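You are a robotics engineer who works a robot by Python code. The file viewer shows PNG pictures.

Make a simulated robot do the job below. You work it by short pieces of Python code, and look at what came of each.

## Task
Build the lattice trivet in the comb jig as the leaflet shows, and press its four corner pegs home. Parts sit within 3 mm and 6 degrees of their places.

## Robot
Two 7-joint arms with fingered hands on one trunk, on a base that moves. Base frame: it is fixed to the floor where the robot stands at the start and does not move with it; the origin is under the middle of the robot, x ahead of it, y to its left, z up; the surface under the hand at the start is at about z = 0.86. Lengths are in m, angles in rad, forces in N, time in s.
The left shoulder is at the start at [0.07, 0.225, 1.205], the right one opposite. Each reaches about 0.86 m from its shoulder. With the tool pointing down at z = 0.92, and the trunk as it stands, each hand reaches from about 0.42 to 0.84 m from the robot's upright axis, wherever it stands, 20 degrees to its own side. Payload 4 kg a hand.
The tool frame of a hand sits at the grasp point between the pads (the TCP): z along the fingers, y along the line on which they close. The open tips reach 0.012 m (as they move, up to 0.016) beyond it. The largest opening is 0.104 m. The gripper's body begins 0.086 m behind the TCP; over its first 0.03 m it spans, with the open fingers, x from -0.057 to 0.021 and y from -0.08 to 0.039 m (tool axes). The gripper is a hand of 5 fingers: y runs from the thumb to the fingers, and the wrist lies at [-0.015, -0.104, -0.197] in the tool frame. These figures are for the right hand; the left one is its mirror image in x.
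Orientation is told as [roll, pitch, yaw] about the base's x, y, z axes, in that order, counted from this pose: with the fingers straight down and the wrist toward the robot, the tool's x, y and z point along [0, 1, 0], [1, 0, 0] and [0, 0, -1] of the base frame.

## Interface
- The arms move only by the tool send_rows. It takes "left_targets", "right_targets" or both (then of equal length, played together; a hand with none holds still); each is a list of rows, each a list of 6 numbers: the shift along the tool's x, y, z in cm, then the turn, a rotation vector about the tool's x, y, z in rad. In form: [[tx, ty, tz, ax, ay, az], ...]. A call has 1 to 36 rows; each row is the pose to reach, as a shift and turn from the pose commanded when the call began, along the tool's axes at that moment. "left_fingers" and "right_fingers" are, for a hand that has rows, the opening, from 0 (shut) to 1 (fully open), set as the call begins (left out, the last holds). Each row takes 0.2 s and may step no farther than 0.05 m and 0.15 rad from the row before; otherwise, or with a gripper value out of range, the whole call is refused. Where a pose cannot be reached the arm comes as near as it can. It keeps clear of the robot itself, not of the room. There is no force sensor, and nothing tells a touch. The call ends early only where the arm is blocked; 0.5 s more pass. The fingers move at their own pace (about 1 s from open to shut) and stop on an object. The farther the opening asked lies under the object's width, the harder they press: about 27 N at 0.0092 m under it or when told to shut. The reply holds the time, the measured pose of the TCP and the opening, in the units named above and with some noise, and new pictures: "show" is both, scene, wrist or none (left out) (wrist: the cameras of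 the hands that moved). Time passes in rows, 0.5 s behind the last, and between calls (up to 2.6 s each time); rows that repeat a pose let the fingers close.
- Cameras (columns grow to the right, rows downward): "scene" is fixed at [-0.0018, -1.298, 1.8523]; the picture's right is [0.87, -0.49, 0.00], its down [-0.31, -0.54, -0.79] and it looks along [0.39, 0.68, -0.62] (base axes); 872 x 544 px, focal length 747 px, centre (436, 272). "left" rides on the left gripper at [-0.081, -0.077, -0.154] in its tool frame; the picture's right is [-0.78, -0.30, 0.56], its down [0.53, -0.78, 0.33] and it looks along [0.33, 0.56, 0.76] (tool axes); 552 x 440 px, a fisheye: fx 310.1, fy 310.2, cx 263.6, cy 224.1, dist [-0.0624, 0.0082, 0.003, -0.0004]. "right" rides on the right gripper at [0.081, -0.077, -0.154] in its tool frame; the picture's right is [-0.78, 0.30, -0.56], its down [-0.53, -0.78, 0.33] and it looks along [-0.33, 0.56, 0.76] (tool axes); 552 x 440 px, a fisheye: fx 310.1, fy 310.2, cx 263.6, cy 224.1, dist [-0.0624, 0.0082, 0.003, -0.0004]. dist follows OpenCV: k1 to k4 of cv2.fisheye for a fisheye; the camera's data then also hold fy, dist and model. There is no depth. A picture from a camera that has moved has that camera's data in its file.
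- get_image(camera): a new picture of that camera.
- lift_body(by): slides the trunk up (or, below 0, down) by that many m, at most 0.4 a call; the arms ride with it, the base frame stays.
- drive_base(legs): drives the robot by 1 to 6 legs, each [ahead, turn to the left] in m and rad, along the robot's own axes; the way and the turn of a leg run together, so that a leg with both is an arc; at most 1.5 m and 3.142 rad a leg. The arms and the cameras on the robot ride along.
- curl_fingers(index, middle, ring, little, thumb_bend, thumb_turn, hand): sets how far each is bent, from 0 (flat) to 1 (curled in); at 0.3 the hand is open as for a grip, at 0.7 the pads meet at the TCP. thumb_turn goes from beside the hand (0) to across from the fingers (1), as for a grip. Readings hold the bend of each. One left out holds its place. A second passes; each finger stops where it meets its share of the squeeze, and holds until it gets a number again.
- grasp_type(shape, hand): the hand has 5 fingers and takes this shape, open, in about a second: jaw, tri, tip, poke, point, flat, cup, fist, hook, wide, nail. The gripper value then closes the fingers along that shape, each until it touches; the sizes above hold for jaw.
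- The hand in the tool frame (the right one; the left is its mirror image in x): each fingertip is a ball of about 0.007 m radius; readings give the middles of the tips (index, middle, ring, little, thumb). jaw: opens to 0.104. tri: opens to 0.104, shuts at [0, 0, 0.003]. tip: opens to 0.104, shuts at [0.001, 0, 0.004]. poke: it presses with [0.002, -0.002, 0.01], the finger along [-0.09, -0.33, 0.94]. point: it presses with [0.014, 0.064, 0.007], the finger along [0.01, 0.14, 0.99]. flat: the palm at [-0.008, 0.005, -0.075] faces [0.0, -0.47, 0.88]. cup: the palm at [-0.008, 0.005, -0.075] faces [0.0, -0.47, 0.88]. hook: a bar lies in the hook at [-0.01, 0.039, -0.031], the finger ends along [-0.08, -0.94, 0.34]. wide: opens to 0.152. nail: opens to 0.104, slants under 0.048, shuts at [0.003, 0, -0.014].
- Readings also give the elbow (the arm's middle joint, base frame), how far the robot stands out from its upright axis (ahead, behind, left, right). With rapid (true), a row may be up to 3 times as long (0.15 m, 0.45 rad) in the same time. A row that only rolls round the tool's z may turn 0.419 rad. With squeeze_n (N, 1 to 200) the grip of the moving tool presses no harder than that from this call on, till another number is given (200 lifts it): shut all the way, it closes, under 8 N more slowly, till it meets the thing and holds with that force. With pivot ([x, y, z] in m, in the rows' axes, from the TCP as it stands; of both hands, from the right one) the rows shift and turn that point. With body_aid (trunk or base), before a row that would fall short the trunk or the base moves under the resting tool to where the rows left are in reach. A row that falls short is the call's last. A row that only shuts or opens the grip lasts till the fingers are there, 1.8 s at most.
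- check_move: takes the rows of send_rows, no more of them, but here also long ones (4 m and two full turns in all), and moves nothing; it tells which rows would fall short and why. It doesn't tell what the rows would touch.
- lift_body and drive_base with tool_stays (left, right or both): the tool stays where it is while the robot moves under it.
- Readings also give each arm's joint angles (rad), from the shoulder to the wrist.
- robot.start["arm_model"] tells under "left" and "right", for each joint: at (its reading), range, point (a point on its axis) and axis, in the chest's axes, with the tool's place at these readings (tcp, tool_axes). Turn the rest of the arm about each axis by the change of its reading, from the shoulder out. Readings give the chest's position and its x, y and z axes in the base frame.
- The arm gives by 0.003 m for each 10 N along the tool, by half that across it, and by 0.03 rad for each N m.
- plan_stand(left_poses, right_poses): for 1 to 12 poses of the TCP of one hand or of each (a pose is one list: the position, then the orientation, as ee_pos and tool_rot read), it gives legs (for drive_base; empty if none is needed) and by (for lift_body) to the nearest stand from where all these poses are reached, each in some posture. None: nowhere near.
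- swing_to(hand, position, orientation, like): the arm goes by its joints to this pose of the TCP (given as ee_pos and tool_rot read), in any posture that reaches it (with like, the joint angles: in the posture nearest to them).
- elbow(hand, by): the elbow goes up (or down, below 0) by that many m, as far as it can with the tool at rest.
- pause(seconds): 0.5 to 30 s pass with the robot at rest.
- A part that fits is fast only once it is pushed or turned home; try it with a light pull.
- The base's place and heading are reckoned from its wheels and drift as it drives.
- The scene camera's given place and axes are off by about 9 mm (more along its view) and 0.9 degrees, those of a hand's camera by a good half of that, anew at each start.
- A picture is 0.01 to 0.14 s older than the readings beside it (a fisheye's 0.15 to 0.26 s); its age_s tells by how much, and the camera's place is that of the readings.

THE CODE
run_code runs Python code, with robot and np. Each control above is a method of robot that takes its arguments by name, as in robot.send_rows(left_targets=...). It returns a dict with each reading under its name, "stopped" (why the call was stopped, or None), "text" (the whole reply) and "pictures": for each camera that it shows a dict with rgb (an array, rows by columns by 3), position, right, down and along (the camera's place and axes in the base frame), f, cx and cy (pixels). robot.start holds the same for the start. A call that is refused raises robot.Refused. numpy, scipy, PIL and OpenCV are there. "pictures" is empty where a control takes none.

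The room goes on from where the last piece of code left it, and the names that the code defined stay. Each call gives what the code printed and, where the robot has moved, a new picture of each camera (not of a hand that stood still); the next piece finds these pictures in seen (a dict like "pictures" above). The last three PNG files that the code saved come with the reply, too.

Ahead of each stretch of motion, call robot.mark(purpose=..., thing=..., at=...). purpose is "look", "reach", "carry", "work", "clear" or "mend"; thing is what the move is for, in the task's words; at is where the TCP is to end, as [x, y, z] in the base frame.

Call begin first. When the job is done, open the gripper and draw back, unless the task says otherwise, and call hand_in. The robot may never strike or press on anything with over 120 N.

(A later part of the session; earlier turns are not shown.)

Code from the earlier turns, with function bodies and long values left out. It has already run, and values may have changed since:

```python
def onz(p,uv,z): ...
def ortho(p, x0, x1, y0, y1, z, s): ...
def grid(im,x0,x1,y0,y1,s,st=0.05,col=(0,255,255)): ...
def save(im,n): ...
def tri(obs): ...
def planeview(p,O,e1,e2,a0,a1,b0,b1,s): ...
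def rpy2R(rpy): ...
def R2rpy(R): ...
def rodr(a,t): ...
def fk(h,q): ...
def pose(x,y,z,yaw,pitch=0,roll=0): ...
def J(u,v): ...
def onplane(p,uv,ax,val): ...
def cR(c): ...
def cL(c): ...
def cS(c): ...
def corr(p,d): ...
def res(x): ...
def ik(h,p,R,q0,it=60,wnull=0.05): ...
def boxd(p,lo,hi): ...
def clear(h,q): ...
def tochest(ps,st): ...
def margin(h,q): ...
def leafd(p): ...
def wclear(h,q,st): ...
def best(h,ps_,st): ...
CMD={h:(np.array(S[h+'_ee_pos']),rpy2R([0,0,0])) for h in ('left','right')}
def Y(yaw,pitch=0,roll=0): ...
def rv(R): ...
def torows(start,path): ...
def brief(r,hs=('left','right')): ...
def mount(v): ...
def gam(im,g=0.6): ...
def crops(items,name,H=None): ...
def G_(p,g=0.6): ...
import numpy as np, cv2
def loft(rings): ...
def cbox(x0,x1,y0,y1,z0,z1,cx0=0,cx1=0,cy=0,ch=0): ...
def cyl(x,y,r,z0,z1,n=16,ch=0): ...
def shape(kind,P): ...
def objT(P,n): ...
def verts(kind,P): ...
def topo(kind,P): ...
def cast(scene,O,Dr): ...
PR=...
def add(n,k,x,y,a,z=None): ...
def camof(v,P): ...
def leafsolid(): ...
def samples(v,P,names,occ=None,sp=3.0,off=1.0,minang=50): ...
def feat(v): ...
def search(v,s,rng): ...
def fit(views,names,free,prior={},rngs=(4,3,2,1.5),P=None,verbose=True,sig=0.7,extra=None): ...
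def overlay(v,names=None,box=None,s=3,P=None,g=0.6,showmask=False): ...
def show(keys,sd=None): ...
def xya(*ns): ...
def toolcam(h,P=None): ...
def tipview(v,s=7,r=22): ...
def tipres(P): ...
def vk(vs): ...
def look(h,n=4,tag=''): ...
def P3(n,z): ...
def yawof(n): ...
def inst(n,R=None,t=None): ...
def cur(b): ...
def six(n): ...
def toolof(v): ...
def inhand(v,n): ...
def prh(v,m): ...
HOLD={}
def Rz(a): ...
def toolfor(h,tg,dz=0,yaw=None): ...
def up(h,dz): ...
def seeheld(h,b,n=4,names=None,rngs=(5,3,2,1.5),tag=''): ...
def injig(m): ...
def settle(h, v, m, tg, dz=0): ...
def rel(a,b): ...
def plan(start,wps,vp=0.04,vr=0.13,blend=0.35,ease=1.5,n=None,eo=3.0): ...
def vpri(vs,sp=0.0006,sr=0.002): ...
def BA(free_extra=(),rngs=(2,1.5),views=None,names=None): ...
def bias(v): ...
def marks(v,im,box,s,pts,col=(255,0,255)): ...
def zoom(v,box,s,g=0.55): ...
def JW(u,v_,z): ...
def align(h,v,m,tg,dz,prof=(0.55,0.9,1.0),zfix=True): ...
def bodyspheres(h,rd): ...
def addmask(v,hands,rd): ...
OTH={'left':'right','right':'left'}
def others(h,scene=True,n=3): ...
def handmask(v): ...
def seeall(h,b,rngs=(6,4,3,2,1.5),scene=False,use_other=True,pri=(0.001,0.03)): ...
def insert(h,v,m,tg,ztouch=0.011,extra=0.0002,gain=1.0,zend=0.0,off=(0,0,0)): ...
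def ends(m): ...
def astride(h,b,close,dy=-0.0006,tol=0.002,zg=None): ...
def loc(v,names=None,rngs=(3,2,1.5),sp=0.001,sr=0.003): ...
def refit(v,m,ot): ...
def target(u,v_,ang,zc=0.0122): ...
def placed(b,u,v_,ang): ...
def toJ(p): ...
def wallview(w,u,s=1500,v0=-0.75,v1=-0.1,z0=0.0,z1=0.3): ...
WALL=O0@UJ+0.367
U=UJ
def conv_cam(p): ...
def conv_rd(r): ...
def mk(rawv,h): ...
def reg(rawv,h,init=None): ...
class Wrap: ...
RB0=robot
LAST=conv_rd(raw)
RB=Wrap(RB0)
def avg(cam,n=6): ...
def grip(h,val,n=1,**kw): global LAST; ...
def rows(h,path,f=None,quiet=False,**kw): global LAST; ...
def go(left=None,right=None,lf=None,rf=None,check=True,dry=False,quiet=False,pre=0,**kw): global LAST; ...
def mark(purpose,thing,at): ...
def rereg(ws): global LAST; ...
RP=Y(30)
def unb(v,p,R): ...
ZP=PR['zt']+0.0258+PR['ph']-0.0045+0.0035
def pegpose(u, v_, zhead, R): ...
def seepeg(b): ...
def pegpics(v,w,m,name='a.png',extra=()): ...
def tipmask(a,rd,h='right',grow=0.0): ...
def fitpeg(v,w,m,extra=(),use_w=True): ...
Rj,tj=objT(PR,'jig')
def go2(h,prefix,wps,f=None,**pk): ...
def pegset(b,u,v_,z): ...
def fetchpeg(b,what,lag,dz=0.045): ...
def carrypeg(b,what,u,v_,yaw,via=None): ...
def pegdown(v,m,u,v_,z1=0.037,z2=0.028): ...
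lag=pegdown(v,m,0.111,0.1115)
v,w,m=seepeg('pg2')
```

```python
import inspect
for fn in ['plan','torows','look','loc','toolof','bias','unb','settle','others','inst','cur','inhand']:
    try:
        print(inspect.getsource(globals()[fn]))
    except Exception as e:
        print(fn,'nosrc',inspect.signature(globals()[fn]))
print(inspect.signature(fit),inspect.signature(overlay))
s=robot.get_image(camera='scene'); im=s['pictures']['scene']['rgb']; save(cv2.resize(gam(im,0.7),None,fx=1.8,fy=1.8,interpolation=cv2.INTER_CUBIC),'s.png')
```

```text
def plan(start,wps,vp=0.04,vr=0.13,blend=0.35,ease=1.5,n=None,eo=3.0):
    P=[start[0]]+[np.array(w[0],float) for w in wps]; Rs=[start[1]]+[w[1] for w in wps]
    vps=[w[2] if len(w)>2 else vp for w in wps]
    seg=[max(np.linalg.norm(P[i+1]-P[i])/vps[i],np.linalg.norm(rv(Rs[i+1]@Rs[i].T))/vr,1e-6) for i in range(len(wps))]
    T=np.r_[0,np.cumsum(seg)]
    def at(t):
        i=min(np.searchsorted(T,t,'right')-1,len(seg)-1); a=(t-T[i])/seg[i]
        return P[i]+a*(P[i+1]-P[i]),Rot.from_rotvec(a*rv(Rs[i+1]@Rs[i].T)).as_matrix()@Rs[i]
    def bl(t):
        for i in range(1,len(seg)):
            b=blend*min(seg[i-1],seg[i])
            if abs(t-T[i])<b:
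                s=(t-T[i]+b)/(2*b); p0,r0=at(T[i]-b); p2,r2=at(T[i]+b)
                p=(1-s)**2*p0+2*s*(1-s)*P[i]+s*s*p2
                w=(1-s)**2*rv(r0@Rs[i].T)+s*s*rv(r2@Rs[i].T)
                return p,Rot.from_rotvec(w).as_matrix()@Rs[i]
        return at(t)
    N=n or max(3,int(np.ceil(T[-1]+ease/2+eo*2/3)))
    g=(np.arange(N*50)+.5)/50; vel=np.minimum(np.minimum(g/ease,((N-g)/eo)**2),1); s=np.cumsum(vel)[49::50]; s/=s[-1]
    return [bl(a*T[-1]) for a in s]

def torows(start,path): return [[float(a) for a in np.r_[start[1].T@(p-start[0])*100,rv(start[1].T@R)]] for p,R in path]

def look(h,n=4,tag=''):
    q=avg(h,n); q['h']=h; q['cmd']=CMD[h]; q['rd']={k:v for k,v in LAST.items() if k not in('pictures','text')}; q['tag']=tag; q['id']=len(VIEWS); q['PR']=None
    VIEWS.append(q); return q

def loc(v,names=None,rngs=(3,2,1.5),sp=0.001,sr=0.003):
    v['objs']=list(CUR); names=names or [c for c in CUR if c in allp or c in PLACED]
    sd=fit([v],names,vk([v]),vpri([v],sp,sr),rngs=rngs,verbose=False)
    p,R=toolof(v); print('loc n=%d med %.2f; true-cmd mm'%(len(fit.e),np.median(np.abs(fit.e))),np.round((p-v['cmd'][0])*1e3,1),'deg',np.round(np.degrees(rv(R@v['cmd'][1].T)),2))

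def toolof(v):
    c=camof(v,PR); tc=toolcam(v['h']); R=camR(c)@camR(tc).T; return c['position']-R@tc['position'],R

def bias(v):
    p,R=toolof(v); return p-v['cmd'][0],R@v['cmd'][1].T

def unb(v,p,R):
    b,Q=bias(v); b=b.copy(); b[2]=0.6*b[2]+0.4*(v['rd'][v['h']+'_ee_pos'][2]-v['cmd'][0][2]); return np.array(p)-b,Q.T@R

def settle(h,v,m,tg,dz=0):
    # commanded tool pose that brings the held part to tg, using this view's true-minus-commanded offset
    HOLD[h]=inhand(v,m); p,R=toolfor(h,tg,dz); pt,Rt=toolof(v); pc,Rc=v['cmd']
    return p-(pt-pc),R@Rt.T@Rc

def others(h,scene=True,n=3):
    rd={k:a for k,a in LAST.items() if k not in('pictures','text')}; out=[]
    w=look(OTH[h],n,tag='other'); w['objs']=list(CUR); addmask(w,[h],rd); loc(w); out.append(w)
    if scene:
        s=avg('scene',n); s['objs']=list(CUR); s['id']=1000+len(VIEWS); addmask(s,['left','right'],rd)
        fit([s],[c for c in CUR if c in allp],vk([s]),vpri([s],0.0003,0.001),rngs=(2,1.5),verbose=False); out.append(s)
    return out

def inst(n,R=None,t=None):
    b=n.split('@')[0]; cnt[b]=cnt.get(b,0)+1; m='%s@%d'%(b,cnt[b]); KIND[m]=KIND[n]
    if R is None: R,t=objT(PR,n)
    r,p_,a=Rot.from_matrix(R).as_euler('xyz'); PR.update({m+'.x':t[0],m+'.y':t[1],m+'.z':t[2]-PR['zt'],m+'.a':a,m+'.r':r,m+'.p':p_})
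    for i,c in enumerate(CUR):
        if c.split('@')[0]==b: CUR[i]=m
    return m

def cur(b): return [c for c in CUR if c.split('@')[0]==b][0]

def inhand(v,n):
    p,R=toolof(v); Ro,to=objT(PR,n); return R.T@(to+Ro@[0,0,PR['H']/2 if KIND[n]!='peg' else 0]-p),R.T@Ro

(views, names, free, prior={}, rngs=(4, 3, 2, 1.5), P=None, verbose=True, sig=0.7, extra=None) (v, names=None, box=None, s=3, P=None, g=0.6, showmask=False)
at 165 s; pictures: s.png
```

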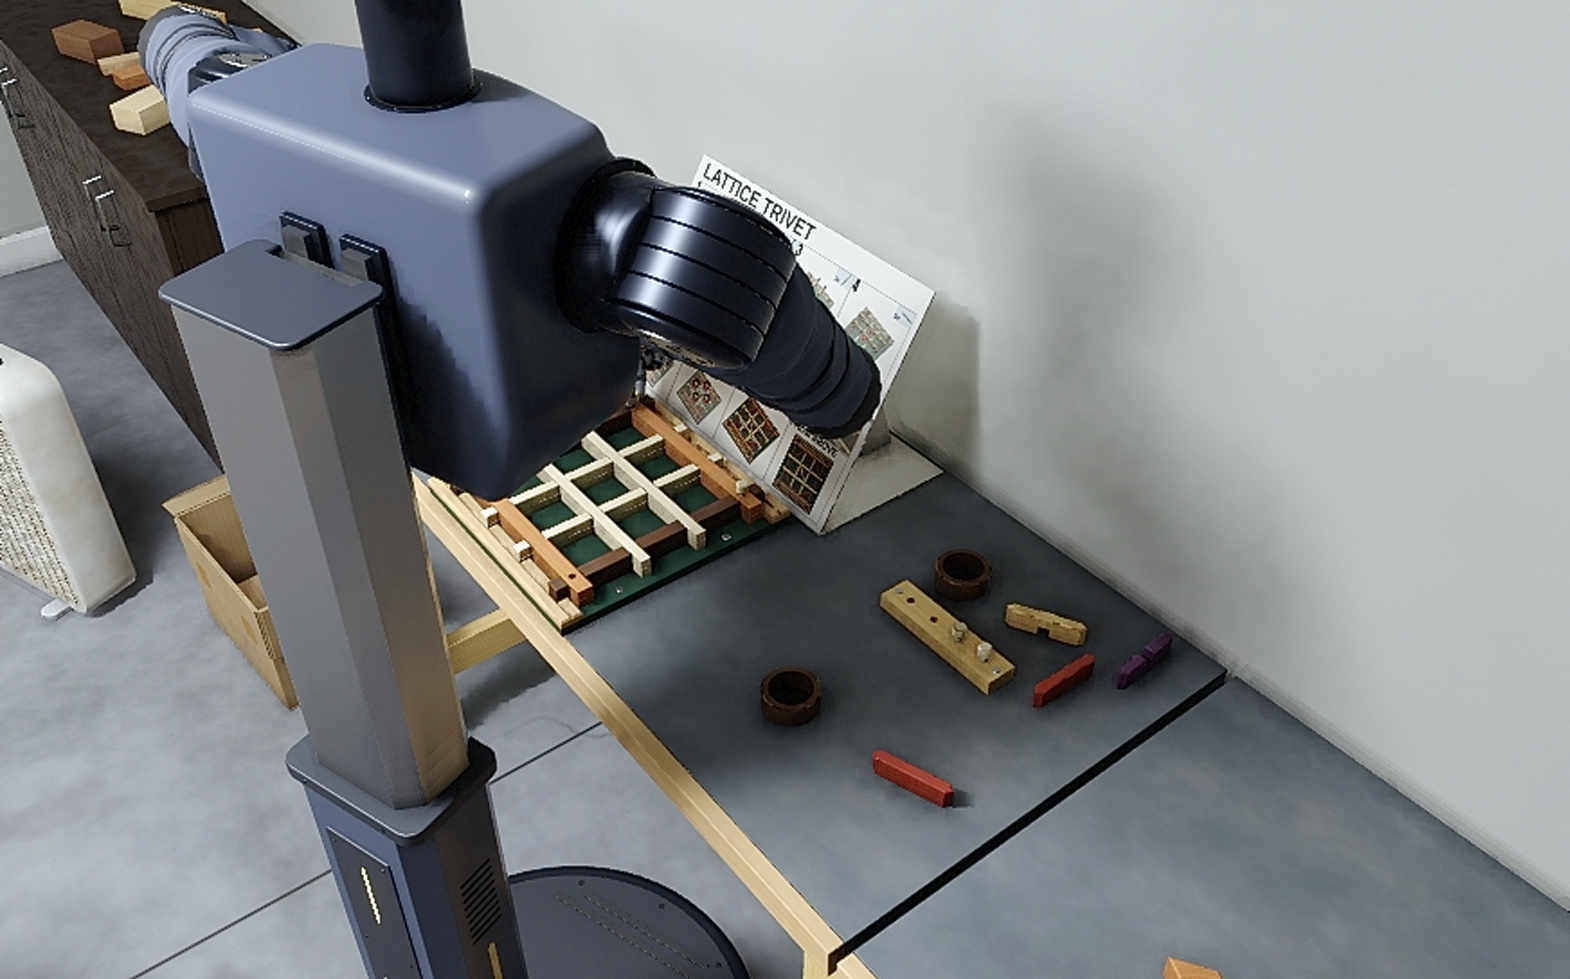

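```python
print(toJ(P3('pg3',ZP)),toJ(CMD['right'][0]),ZP,np.degrees(R2rpy(RP)), lag)
print([k for k in LAST if k not in('pictures','text')])
```

```text
[ 0.16  -0.413  0.896] [0.107 0.111 0.907] 0.8955263185581799 [ 0.  0. 30.] 0.003542408053611834
['stopped', 'time', 'left_ee_pos', 'left_tool_rot', 'left_gripper_width', 'left_shape', 'left_bend', 'left_fingertips', 'left_joint angles', 'left_elbow', 'right_ee_pos', 'right_tool_rot', 'right_gripper_width', 'right_shape', 'right_bend', 'right_fingertips', 'right_joint angles', 'right_elbow', "right joints allow a turn about the tool's z of", 'trunk travel left (down, up)', 'robot x, y, heading', 'stands out', 'chest position', 'chest axes', 'conv']
at 165 s; pictures: none, as the robot has not moved
```

```python
def handsph(h,p,R,tips=None):
    rd=dict(LAST); rd[h+'_ee_pos']=np.zeros(3); rd[h+'_tool_rot']=R2rpy(np.eye(3))
    if tips is not None: rd[h+'_fingertips']=tips
    sp=bodyspheres(h,rd)[:-28]; c=np.array([a for a,r in sp]); r=np.array([r for a,r in sp])
    return p+c@R.T,r
def pathclear(h,path,tips=None):
    oc=bodyspheres(OTH[h],LAST); oC=np.array([a for a,r in oc]); oR=np.array([r for a,r in oc]); out=[]
    for p,R in path:
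        c,r=handsph(h,p,R,tips)
        out.append([(leafd(c)-r).min(),(WALL-c@U-r).min(),(np.linalg.norm(c[:,None]-oC[None],axis=2)-r[:,None]-oR[None]).min()])
    out=np.array(out); print('clearance mm leaflet %.0f wall %.0f other arm %.0f'%tuple(out.min(0)*1e3),'at rows',out.argmin(0),'of',len(path))
c,R=CMD['right']; pP=P3('pg3',ZP)
pathclear('right',plan((c+[0,0,lag],R),[(c+[0,0,lag+0.045],R,0.02),(pP+[0,0,0.05],RP),(pP+[0,0,0.02],RP,0.015)]))
print(np.round(HOLD['right'][0]*1e3,1))
pp=pegpose(-0.111,0.111,0.047,Y(105)); c,R=pP,RP
pathclear('right',plan((c,R),[(c+[0,0,0.024],R,0.011),(c+[-0.006,0.004,0.06],R,0.025),(pp[0]+[0,0,0.03],pp[1]),pp+(0.012,)]))
for yw in(60,75,90,105,120,135):
    pp=pegpose(-0.111,0.111,0.047,Y(yw)); go(right=[(CMD['right'][0]+[0,0,0.04],CMD['right'][1]),pp],dry=True); pathclear('right',[pp])
```

```text
clearance mm leaflet 39 wall 153 other arm 62 at rows [10 17  2] of 21
[-1.1  1.7  9. ]
clearance mm leaflet 113 wall 153 other arm 76 at rows [ 8  0 19] of 24
10 rows; right hand would fall short: row 8, 9, 10 (row 8: the arm would meet the robot's body; short by 0.017 m and 0.0 rad; no clear posture reaches the last pose from here; it does with the base -0.1 m ahead and 0.0 to the left; it does with the tool turned by [-0.07, 0.244, 0.0] rad about the base axes; with body_aid the robot looks for a place from which the rows are in reach)
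right 
clearance mm leaflet 241 wall 416 other arm 93 at rows [0 0 0] of 1
10 rows; every row is in reach
right 
clearance mm leaflet 239 wall 416 other arm 86 at rows [0 0 0] of 1
10 rows; every row is in reach
right 
clearance mm leaflet 240 wall 417 other arm 80 at rows [0 0 0] of 1
10 rows; every row is in reach
right 
clearance mm leaflet 243 wall 404 other arm 78 at rows [0 0 0] of 1
12 rows; every row is in reach
right 
clearance mm leaflet 248 wall 378 other arm 78 at rows [0 0 0] of 1
14 rows; every row is in reach
right 
clearance mm leaflet 248 wall 356 other arm 81 at rows [0 0 0] of 1
at 165 s; pictures: scene
```

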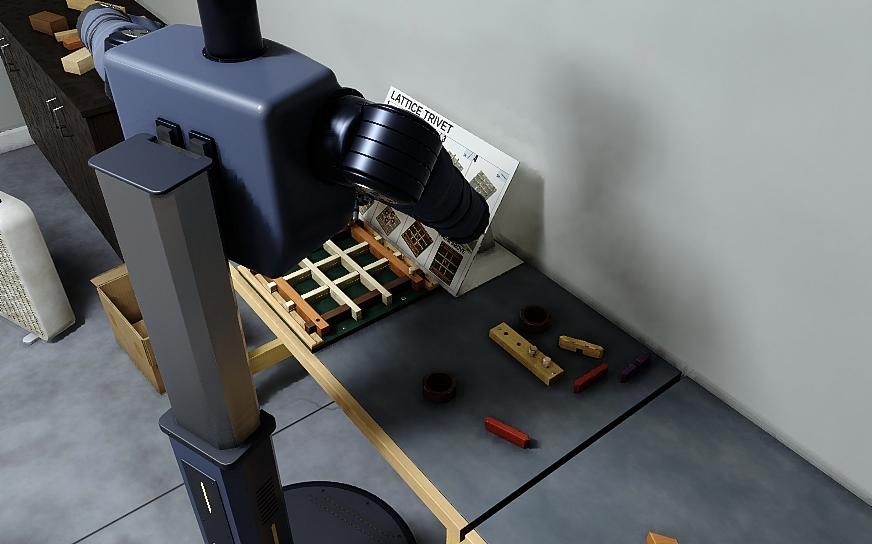

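```python
pegset('pg2',0.111,0.111,0.031); fetchpeg('pg3','third corner peg',0.0035)
```

```text
right t=169.4 pos [ 0.6369 -0.5443  0.9164] rpy [ 0.3 -0.1 30. ] err mm [-0.9 -0.4  0.9] deg [ 0.36  0.07 -0.02] w 0.0253 q [ 0.35  1.42 -1.38  2.14 -0.17 -0.68  1.63] chest z 1.3833
tips [[0.0096, 0.0177, 0.005], [-0.0091, 0.019, 0.0035]] [0.0002, -0.0192, 0.0028]
loc n=574 med 0.14; true-cmd mm [ 0.2 -0.7  1.4] deg [ 0.31 -0.   -0.04]
pg3.x=636.54 pg3.y=-544.87
right t=170.8 pos [ 0.6367 -0.5436  0.8938] rpy [-0.3  0.3 30. ] err mm [-0.6  0.  -0.5] deg [-0.11  0.15  0.  ] w 0.0253 q [ 0.33  1.37 -1.38  2.08 -0.21 -0.69  1.64] chest z 1.3833
  tips [[0.0096, 0.0177, 0.005], [-0.0091, 0.019, 0.0035]] [0.0002, -0.0192, 0.0028]
right t=172.1 pos [ 0.6366 -0.5437  0.894 ] rpy [-0.3  0.3 30. ] err mm [-0.7 -0.1 -0.3] deg [-0.11  0.15  0.  ] w 0.0108 q [ 0.33  1.37 -1.38  2.08 -0.21 -0.69  1.64] chest z 1.3833
tips [[0.0076, 0.0086, 0.0027], [-0.0091, 0.0101, 0.0031]] [0.0004, -0.0113, 0.0025]
loc n=539 med 0.13; true-cmd mm [ 0.3 -0.8  0.1] deg [-0.04 -0.18 -0.09]
[ 0.1 -1.1  8.5]
at 172 s; pictures: scene, right
```

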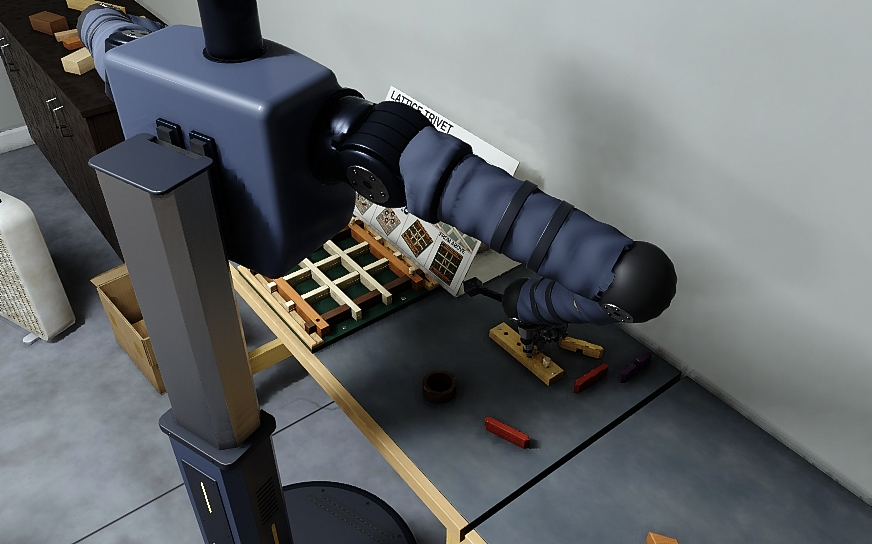

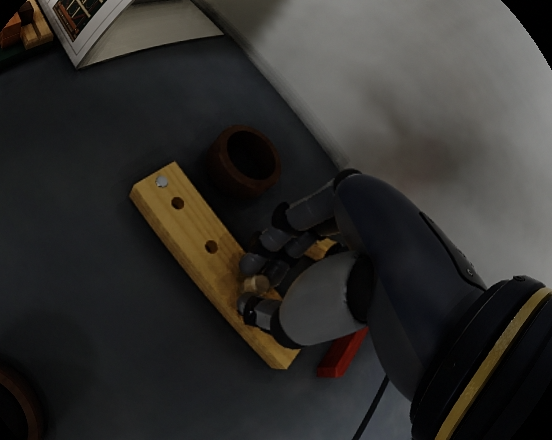

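```python
v,w,m=carrypeg('pg3','third corner peg',-0.111,0.111,100)
```

```text
right t=177.4 pos [ 0.2972 -0.0617  0.9282] rpy [ 0.1 -0.2 99.8] err mm [1.1 1.2 1.6] deg [ 0.21  0.15 -0.23] w 0.0091 q [ 0.58 -0.11 -1.6   1.59  0.32 -1.06  0.45] chest z 1.3852
  tips [[0.0076, 0.0079, 0.0029], [-0.0091, 0.0101, 0.0031]] [0.0003, -0.0106, 0.0019]
loc n=1071 med 0.23; true-cmd mm [2.4 1.7 0.5] deg [ 0.52  0.14 -0.24]
loc n=1069 med 0.23; true-cmd mm [2.4 1.7 0.5] deg [ 0.52  0.14 -0.24]
loc n=1544 med 0.25; true-cmd mm [-0.   0.6 -1.7] deg [-0.07 -0.04  0.06]
n 25 med|e| 0.16
pg3@1.x=299.19(0.27) pg3@1.y=-59.97(0.35) pg3@1.z=58.65(0.48) pg3@1.r=0.97(0.97) pg3@1.p=1.01(1.45)
head [-107.9  113.8   47.6] tip [-108.3  113.6   29.6] in hand [-0.8  1.   8.4]
at 177 s; pictures: scene, right, a.png
```

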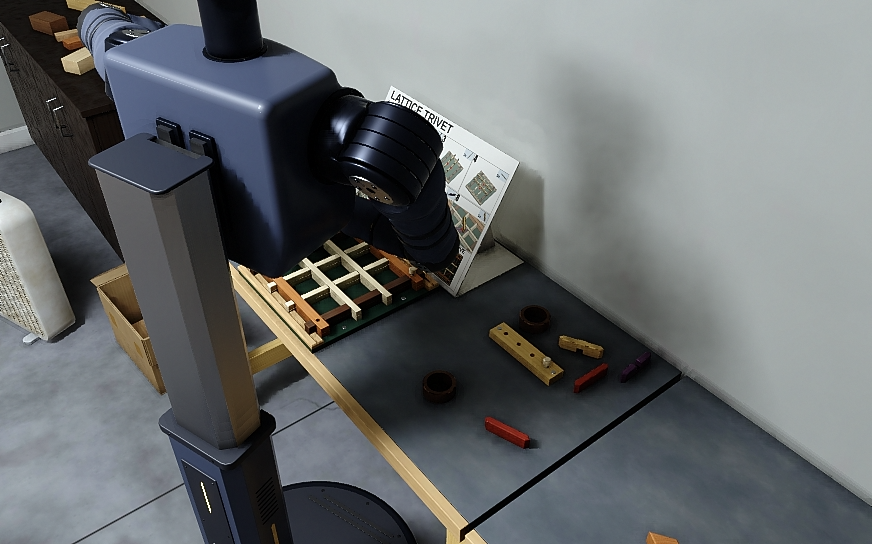

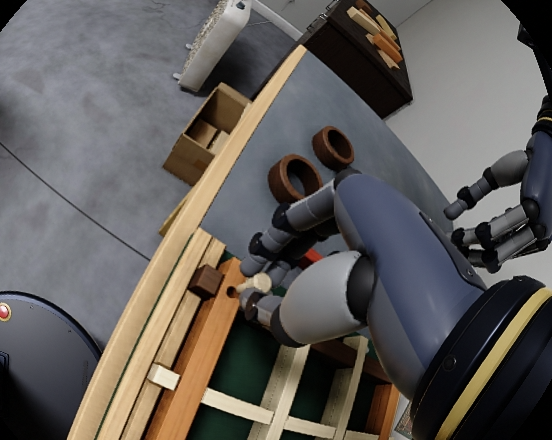

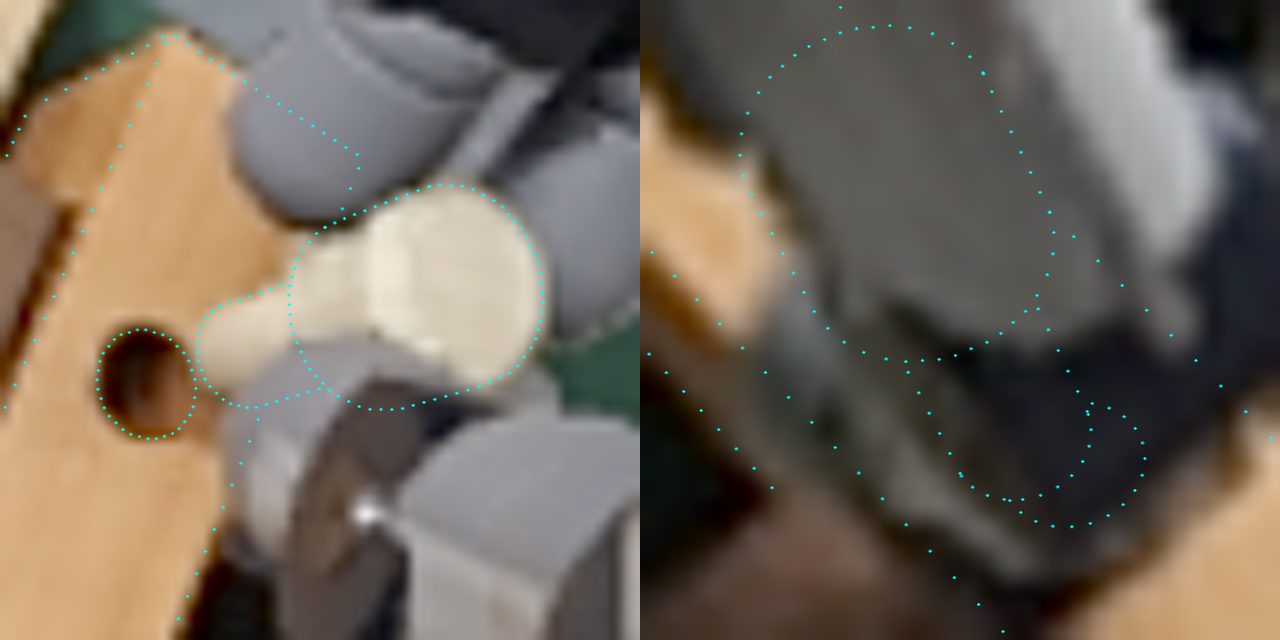

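```python
HOLD['right']=inhand(v,m); mark('work','third corner peg',pegpose(-0.111,0.111,0.031,CMD['right'][1])[0]); lag=pegdown(v,m,-0.111,0.111)
v,w,m=seepeg('pg3'); fitpeg(v,w,m,use_w=False); pegpics(v,w,m,extra=[cur('o2'),cur('o1')])
```

```text
shift mm [-2.4 -3.   0. ] head z 48.1
right t=179.1 pos [ 0.2937 -0.0648  0.9187] rpy [ 0.1 -0.5 99.9] err mm [-0.   1.1  3.2] deg [ 0.44  0.14 -0.06] w 0.0087 q [ 0.57 -0.1  -1.61  1.58  0.3  -1.04  0.46] chest z 1.3852
tips [[0.0077, 0.007, 0.003], [-0.01, 0.0092, 0.0032]] [0.0001, -0.0097, 0.0024]
lag 2.3
right t=180.3 pos [ 0.2938 -0.0645  0.9111] rpy [ 0.1 -0.5 99.9] err mm [0.1 1.4 4.6] deg [ 0.5   0.15 -0.06] w 0.0083 q [ 0.56 -0.1  -1.61  1.56  0.3  -1.02  0.45] chest z 1.3852
tips [[0.0081, 0.0063, 0.0035], [-0.0104, 0.0084, 0.0031]] [0.001, -0.0093, 0.0019]
lag 3.7
loc n=954 med 0.24; true-cmd mm [1.6 1.6 2.6] deg [ 0.7   0.3  -0.21]
loc n=954 med 0.24; true-cmd mm [1.6 1.6 2.6] deg [ 0.7   0.3  -0.21]
loc n=1564 med 0.26; true-cmd mm [ 0.   0.2 -1.3] deg [-0.06 -0.01  0.05]
n 10 med|e| 0.11
pg3@2.x=297.05(0.41) pg3@2.y=-61.18(0.43) pg3@2.z=40.94(0.48) pg3@2.r=1.26(2.25) pg3@2.p=1.37(2.26)
head [-110.2  112.9   29.9] tip [-110.7  112.7   11.9] in hand [-2.2  2.7  8.2]
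at 180 s; pictures: scene, right, a.png
```

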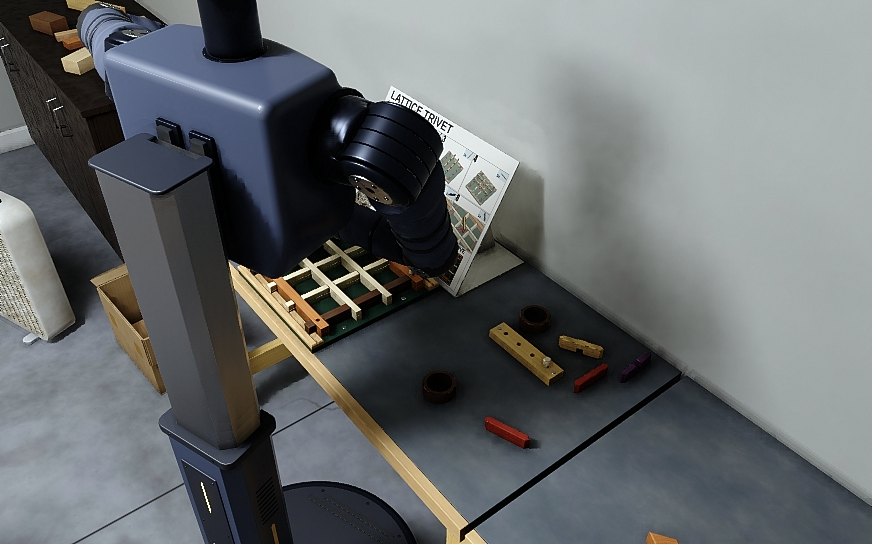

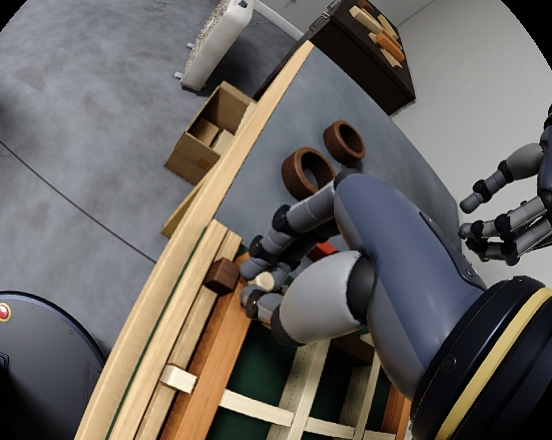

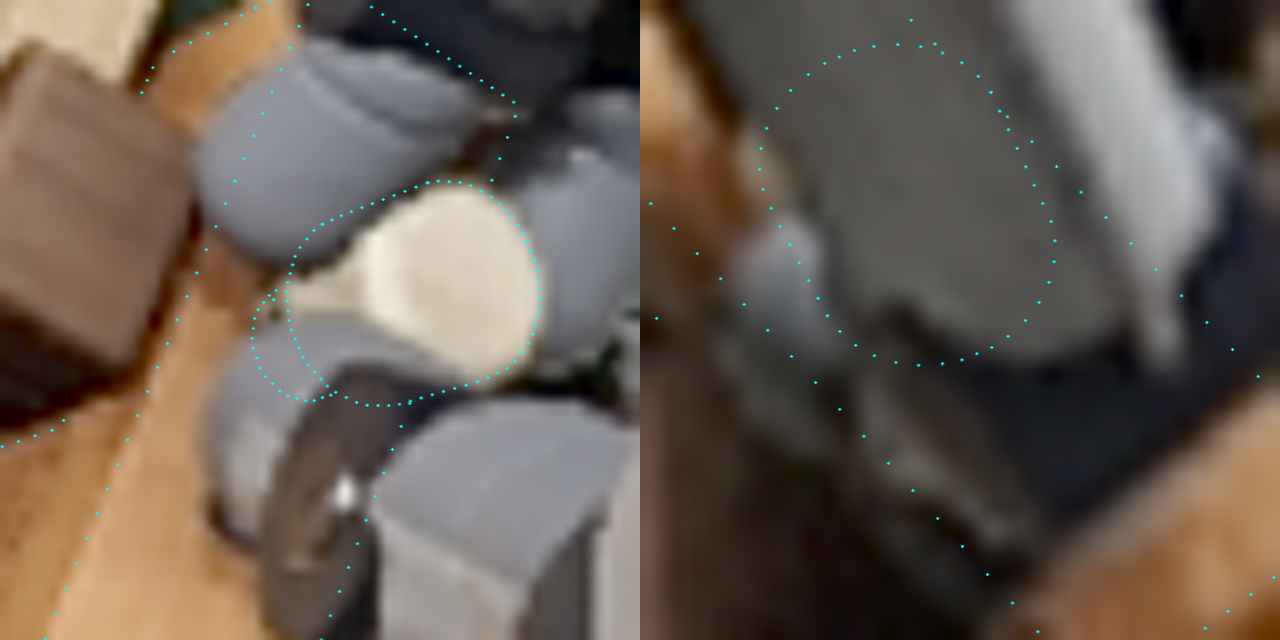

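```python
pegset('pg3',-0.111,0.111,0.0315)
c,R=CMD['right']; pP=P3('pg4',ZP)
pathclear('right',plan((c+[0,0,lag],R),[(c+[0,0,lag+0.045],R,0.02),(pP+[0,0,0.05],RP),(pP+[0,0,0.02],RP,0.015)]))
fetchpeg('pg4','fourth corner peg',0.0037)
for yw in(70,85,100,115,130):
    pp=pegpose(-0.111,-0.111,0.047,Y(yw)); print(yw); go(right=[(CMD['right'][0]+[0,0,0.06],CMD['right'][1]),(pp[0]+[0,0,0.03],pp[1]),(pp[0]-[0,0,0.025],pp[1])],dry=True)
```

```text
clearance mm leaflet 119 wall 153 other arm 79 at rows [12 19  2] of 23
right t=185.7 pos [ 0.642  -0.5798  0.9143] rpy [ 0.2  0.  29.9] err mm [-0.3 -0.4 -1.2] deg [ 0.15  0.09 -0.13] w 0.0215 q [ 0.11  1.5  -1.17  2.1  -0.25 -0.58  1.71] chest z 1.3855
tips [[0.0078, 0.0177, 0.0037], [-0.0091, 0.0174, 0.0044]] [-0.0005, -0.0195, 0.0038]
loc n=488 med 0.12; true-cmd mm [ 0.4 -0.6 -0.2] deg [ 0.1  -0.1  -0.35]
pg4.x=641.37 pg4.y=-580.47
right t=186.7 pos [ 0.6405 -0.5792  0.8966] rpy [ 0.2  0.  30.3] err mm [-1.3  0.2  0.5] deg [ 0.25 -0.02 -0.02] w 0.0215 q [ 0.1   1.44 -1.18  2.05 -0.29 -0.57  1.72] chest z 1.3855
  tips [[0.0078, 0.0177, 0.0037], [-0.0091, 0.0174, 0.0044]] [-0.0005, -0.0195, 0.0038]
right t=188.0 pos [ 0.6406 -0.5794  0.8966] rpy [ 0.2  0.  30.3] err mm [-1.2 -0.   0.5] deg [ 0.25 -0.02 -0.02] w 0.007 q [ 0.09  1.44 -1.18  2.05 -0.3  -0.57  1.72] chest z 1.3855
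tips [[0.0093, 0.0095, 0.0044], [-0.0088, 0.0102, 0.0033]] [0.0013, -0.0111, 0.0014]
loc n=429 med 0.12; true-cmd mm [ 0.2 -1.4 -0.1] deg [ 0.29 -0.2  -0.18]
[ 0.6 -0.4 10.2]
70
17 rows; every row is in reach
right 
85
17 rows; every row is in reach
right 
100
17 rows; every row is in reach
right 
115
17 rows; every row is in reach
right 
130
20 rows; every row is in reach
right
at 188 s; pictures: scene, right
```

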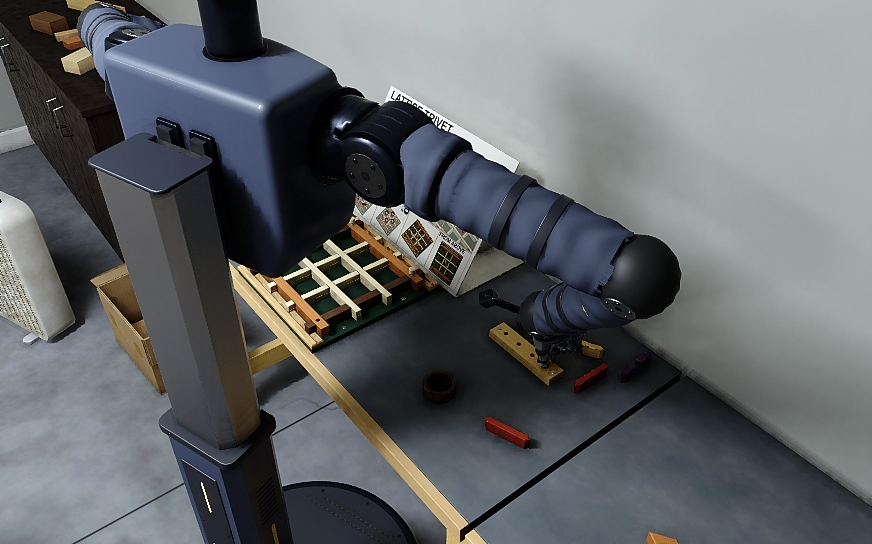

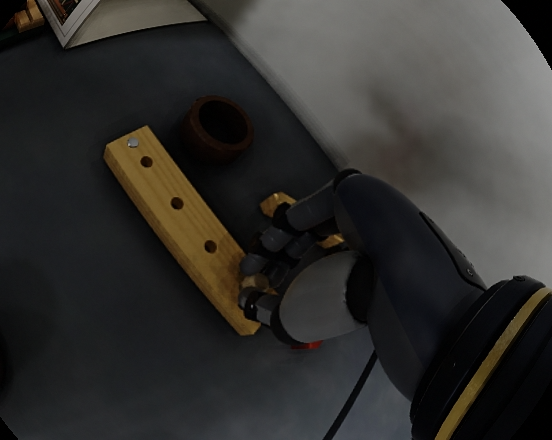

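```python
v,w,m=carrypeg('pg4','fourth corner peg',-0.111,-0.111,95)
```

```text
right t=192.5 pos [ 0.3261 -0.2824  0.929 ] rpy [ 0.  -0.2 94.6] err mm [-0.8  0.3  0.7] deg [ 0.23  0.02 -0.44] w 0.0063 q [ 0.33  0.54 -1.61  2.25  0.01 -1.12  0.52] chest z 1.3852
  tips [[0.0072, 0.0088, 0.0035], [-0.0086, 0.0091, 0.0039]] [0.0008, -0.0106, 0.003]
loc n=1296 med 0.28; true-cmd mm [1.5 0.8 0.4] deg [ 0.31  0.01 -0.51]
loc n=1299 med 0.28; true-cmd mm [1.6 0.8 0.4] deg [ 0.31  0.01 -0.52]
loc n=1931 med 0.27; true-cmd mm [ 0.1  0.6 -1.5] deg [-0.1  -0.02  0.04]
n 32 med|e| 0.33
pg4@1.x=328.64(0.24) pg4@1.y=-281.29(0.29) pg4@1.z=58.16(0.39) pg4@1.r=-1.09(1.09) pg4@1.p=-0.07(1.14)
head [-109.3 -109.5   47.1] tip [-109.  -109.7   29.1] in hand [-0.3  0.5 10.5]
at 193 s; pictures: scene, right, a.png
```

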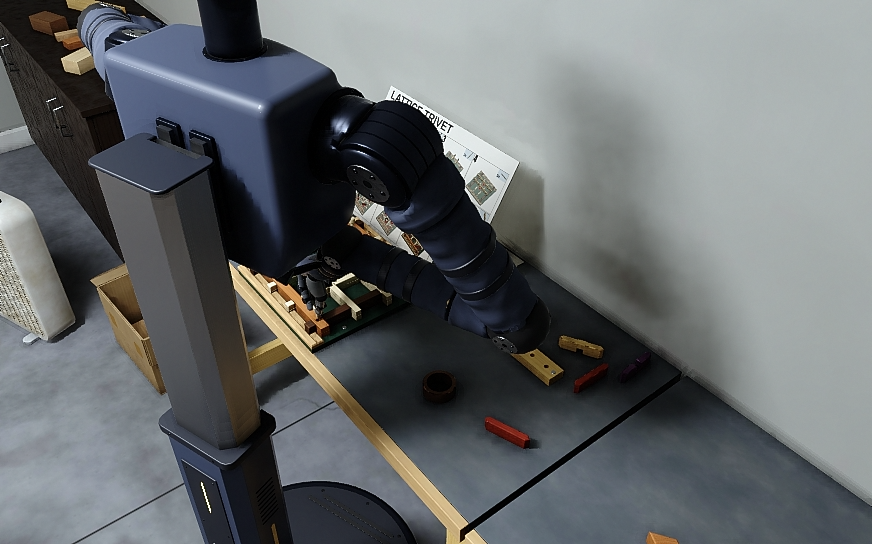

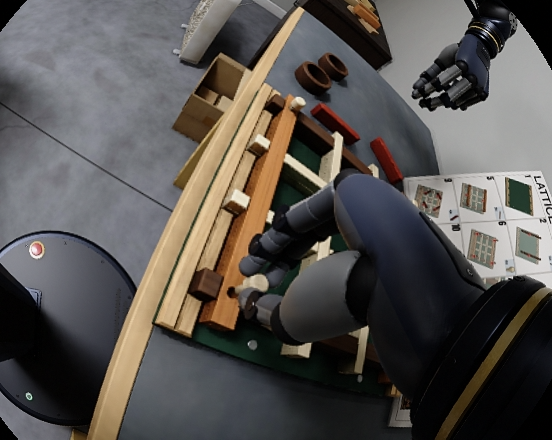

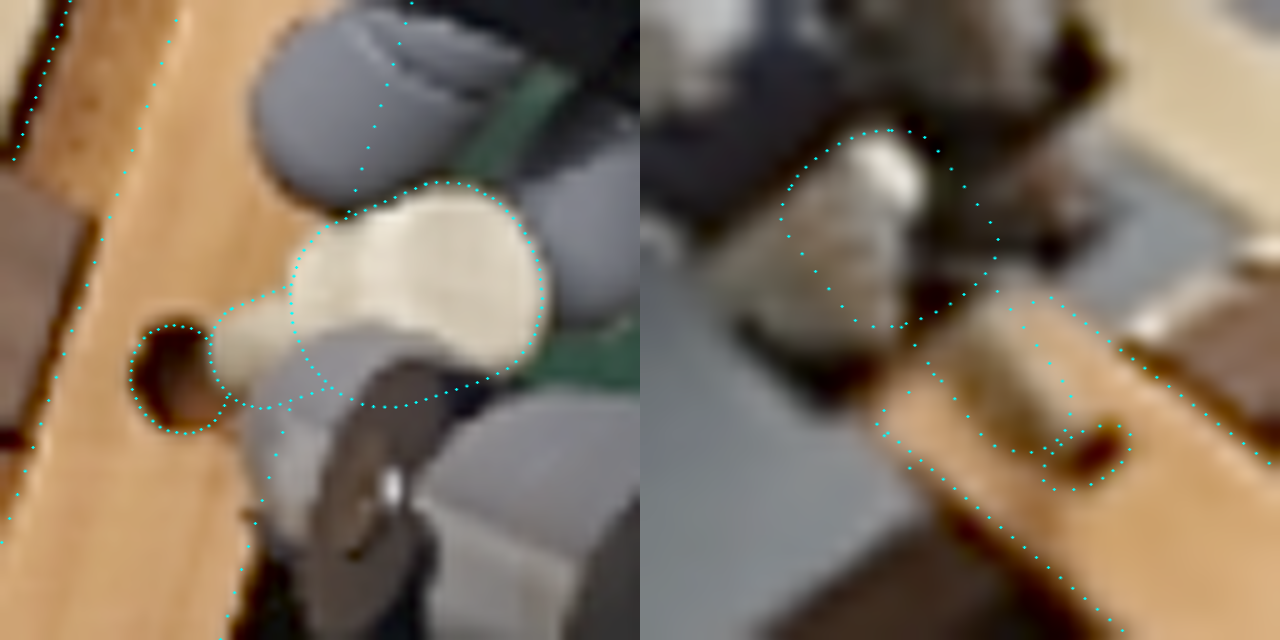

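```python
HOLD['right']=inhand(v,m); mark('work','fourth corner peg',pegpose(-0.111,-0.111,0.031,CMD['right'][1])[0]); lag=pegdown(v,m,-0.111,-0.1106)
v,w,m=seepeg('pg4'); fitpeg(v,w,m,use_w=False); pegpics(v,w,m,extra=[cur('o2'),cur('o1')])
```

```text
shift mm [-1.7 -1.2  0. ] head z 47.3
right t=193.8 pos [ 0.3256 -0.2816  0.9198] rpy [-0.1 -0.3 94.7] err mm [0.5 2.4 1.1] deg [ 0.29 -0.03 -0.33] w 0.0062 q [ 0.32  0.54 -1.61  2.22 -0.01 -1.09  0.52] chest z 1.3852
tips [[0.0072, 0.0088, 0.0035], [-0.0093, 0.0107, 0.0048]] [0.0008, -0.0106, 0.003]
lag 0.6
right t=194.9 pos [ 0.3241 -0.2826  0.9122] rpy [ 0.1 -0.3 94.6] err mm [-1.   1.4  3.2] deg [ 0.34  0.09 -0.44] w 0.0065 q [ 0.31  0.54 -1.61  2.2  -0.02 -1.06  0.52] chest z 1.3852
tips [[0.0082, 0.0087, 0.004], [-0.0094, 0.0094, 0.0041]] [0.0008, -0.0106, 0.003]
lag 2.7
loc n=1285 med 0.29; true-cmd mm [1.5 1.4 3.3] deg [ 0.44  0.06 -0.49]
loc n=1283 med 0.28; true-cmd mm [1.5 1.3 3.3] deg [ 0.43  0.06 -0.49]
loc n=1901 med 0.27; true-cmd mm [ 0.   0.2 -1.3] deg [-0.09 -0.01  0.04]
n 15 med|e| 0.20
pg4@2.x=327.12(0.33) pg4@2.y=-281.33(0.41) pg4@2.z=41.87(0.48) pg4@2.r=-0.35(2.16) pg4@2.p=0.25(2.25)
head [-110.8 -109.3   30.9] tip [-110.8 -109.5   12.9] in hand [-0.5  1.2 10.4]
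at 195 s; pictures: scene, right, a.png
```

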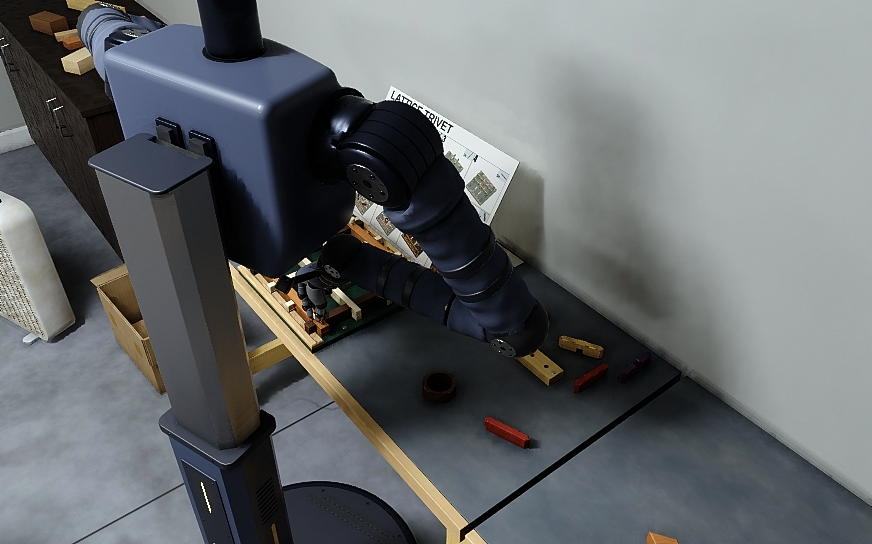

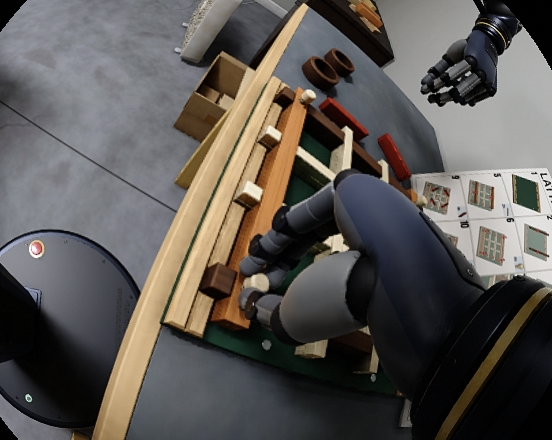

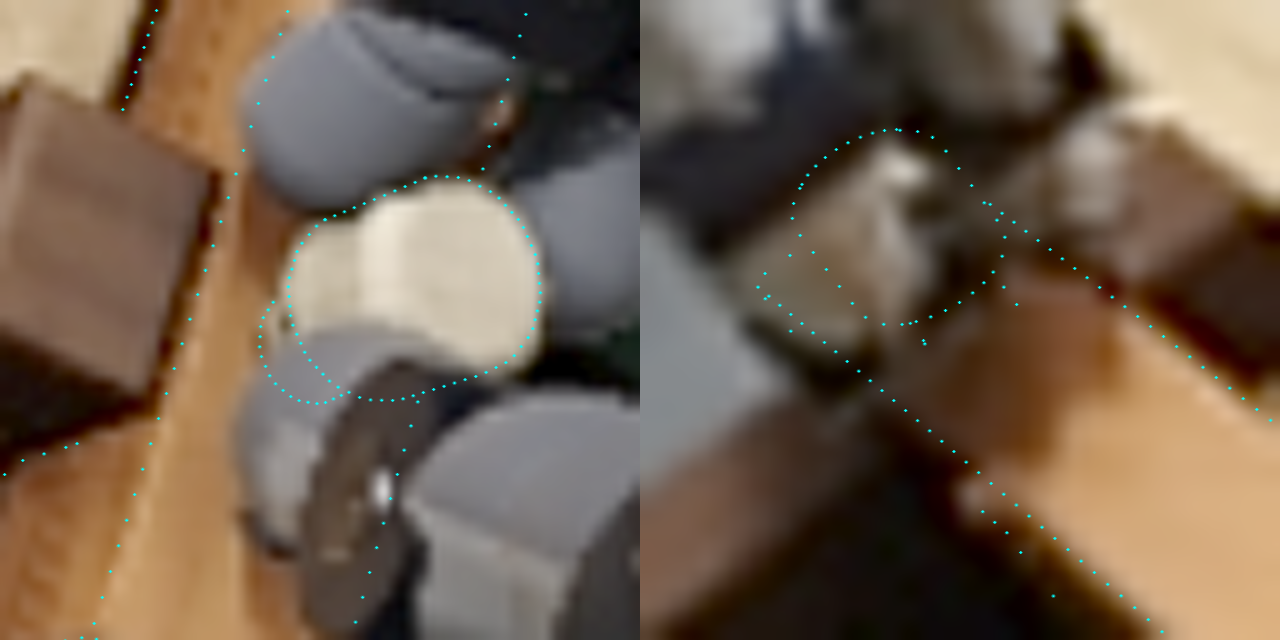

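```python
pegset('pg4',-0.111,-0.1106,0.031)
c,R=CMD['right']; mark('clear','fourth corner peg',c+[0,0,0.032])
go2('right',[(c+[0,0,lag*0.8],R),(c+[0,0,lag],R)],[(c+[0,0,0.032],R,0.015)],f=0.22)
mark('reach','fourth corner peg',c+[0,0,0.012])
LAST=RB.grasp_type(shape='poke',hand='right'); brief(LAST,['right']); print(LAST['right_fingertips'],LAST['right_bend'])
v=look('right',4,'poke over pg4'); loc(v); w=look('left',4,'other'); addmask(w,['right'],w['rd']); loc(w)
save(np.concatenate([overlay(v,[cur('pg4'),cur('o2')],box=(190,220,320,340),s=6),overlay(v,[cur('pg3'),cur('o2')],box=(270,80,335,140),s=12)],1),'a.png')
```

```text
right t=196.6 pos [ 0.323  -0.2833  0.941 ] rpy [ 0.1 -0.3 94.6] err mm [-2.1  0.7 -0. ] deg [ 0.28  0.08 -0.44] w 0.024 q [ 0.35  0.53 -1.62  2.28  0.01 -1.16  0.53] chest z 1.3854
tips [[0.0083, 0.0183, 0.0035], [-0.0096, 0.0192, 0.0044]] [0.0, -0.0186, 0.002]
right t=198.2 pos [ 0.3231 -0.2833  0.9409] rpy [ 0.1 -0.3 94.6] err mm [-2.   0.7 -0.1] deg [ 0.28  0.08 -0.44] w 0.0 q [ 0.35  0.53 -1.62  2.28  0.01 -1.16  0.53] chest z 1.3854
[[0.0018, 0.0047, 0.0044], [-0.0085, -0.0032, -0.0422], [-0.0254, -0.0074, -0.0478], [-0.0381, -0.0082, -0.0571], [0.0117, -0.0004, -0.0359]] [0.68, 0.9, 0.91, 0.93, 1.0, 0.93]
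loc n=1314 med 0.29; true-cmd mm [ 1.6  0.6 -0.3] deg [ 0.34  0.01 -0.54]
loc n=1923 med 0.27; true-cmd mm [ 0.2  0.6 -1.5] deg [-0.11  0.    0.04]
at 198 s; pictures: scene, right, a.png
```

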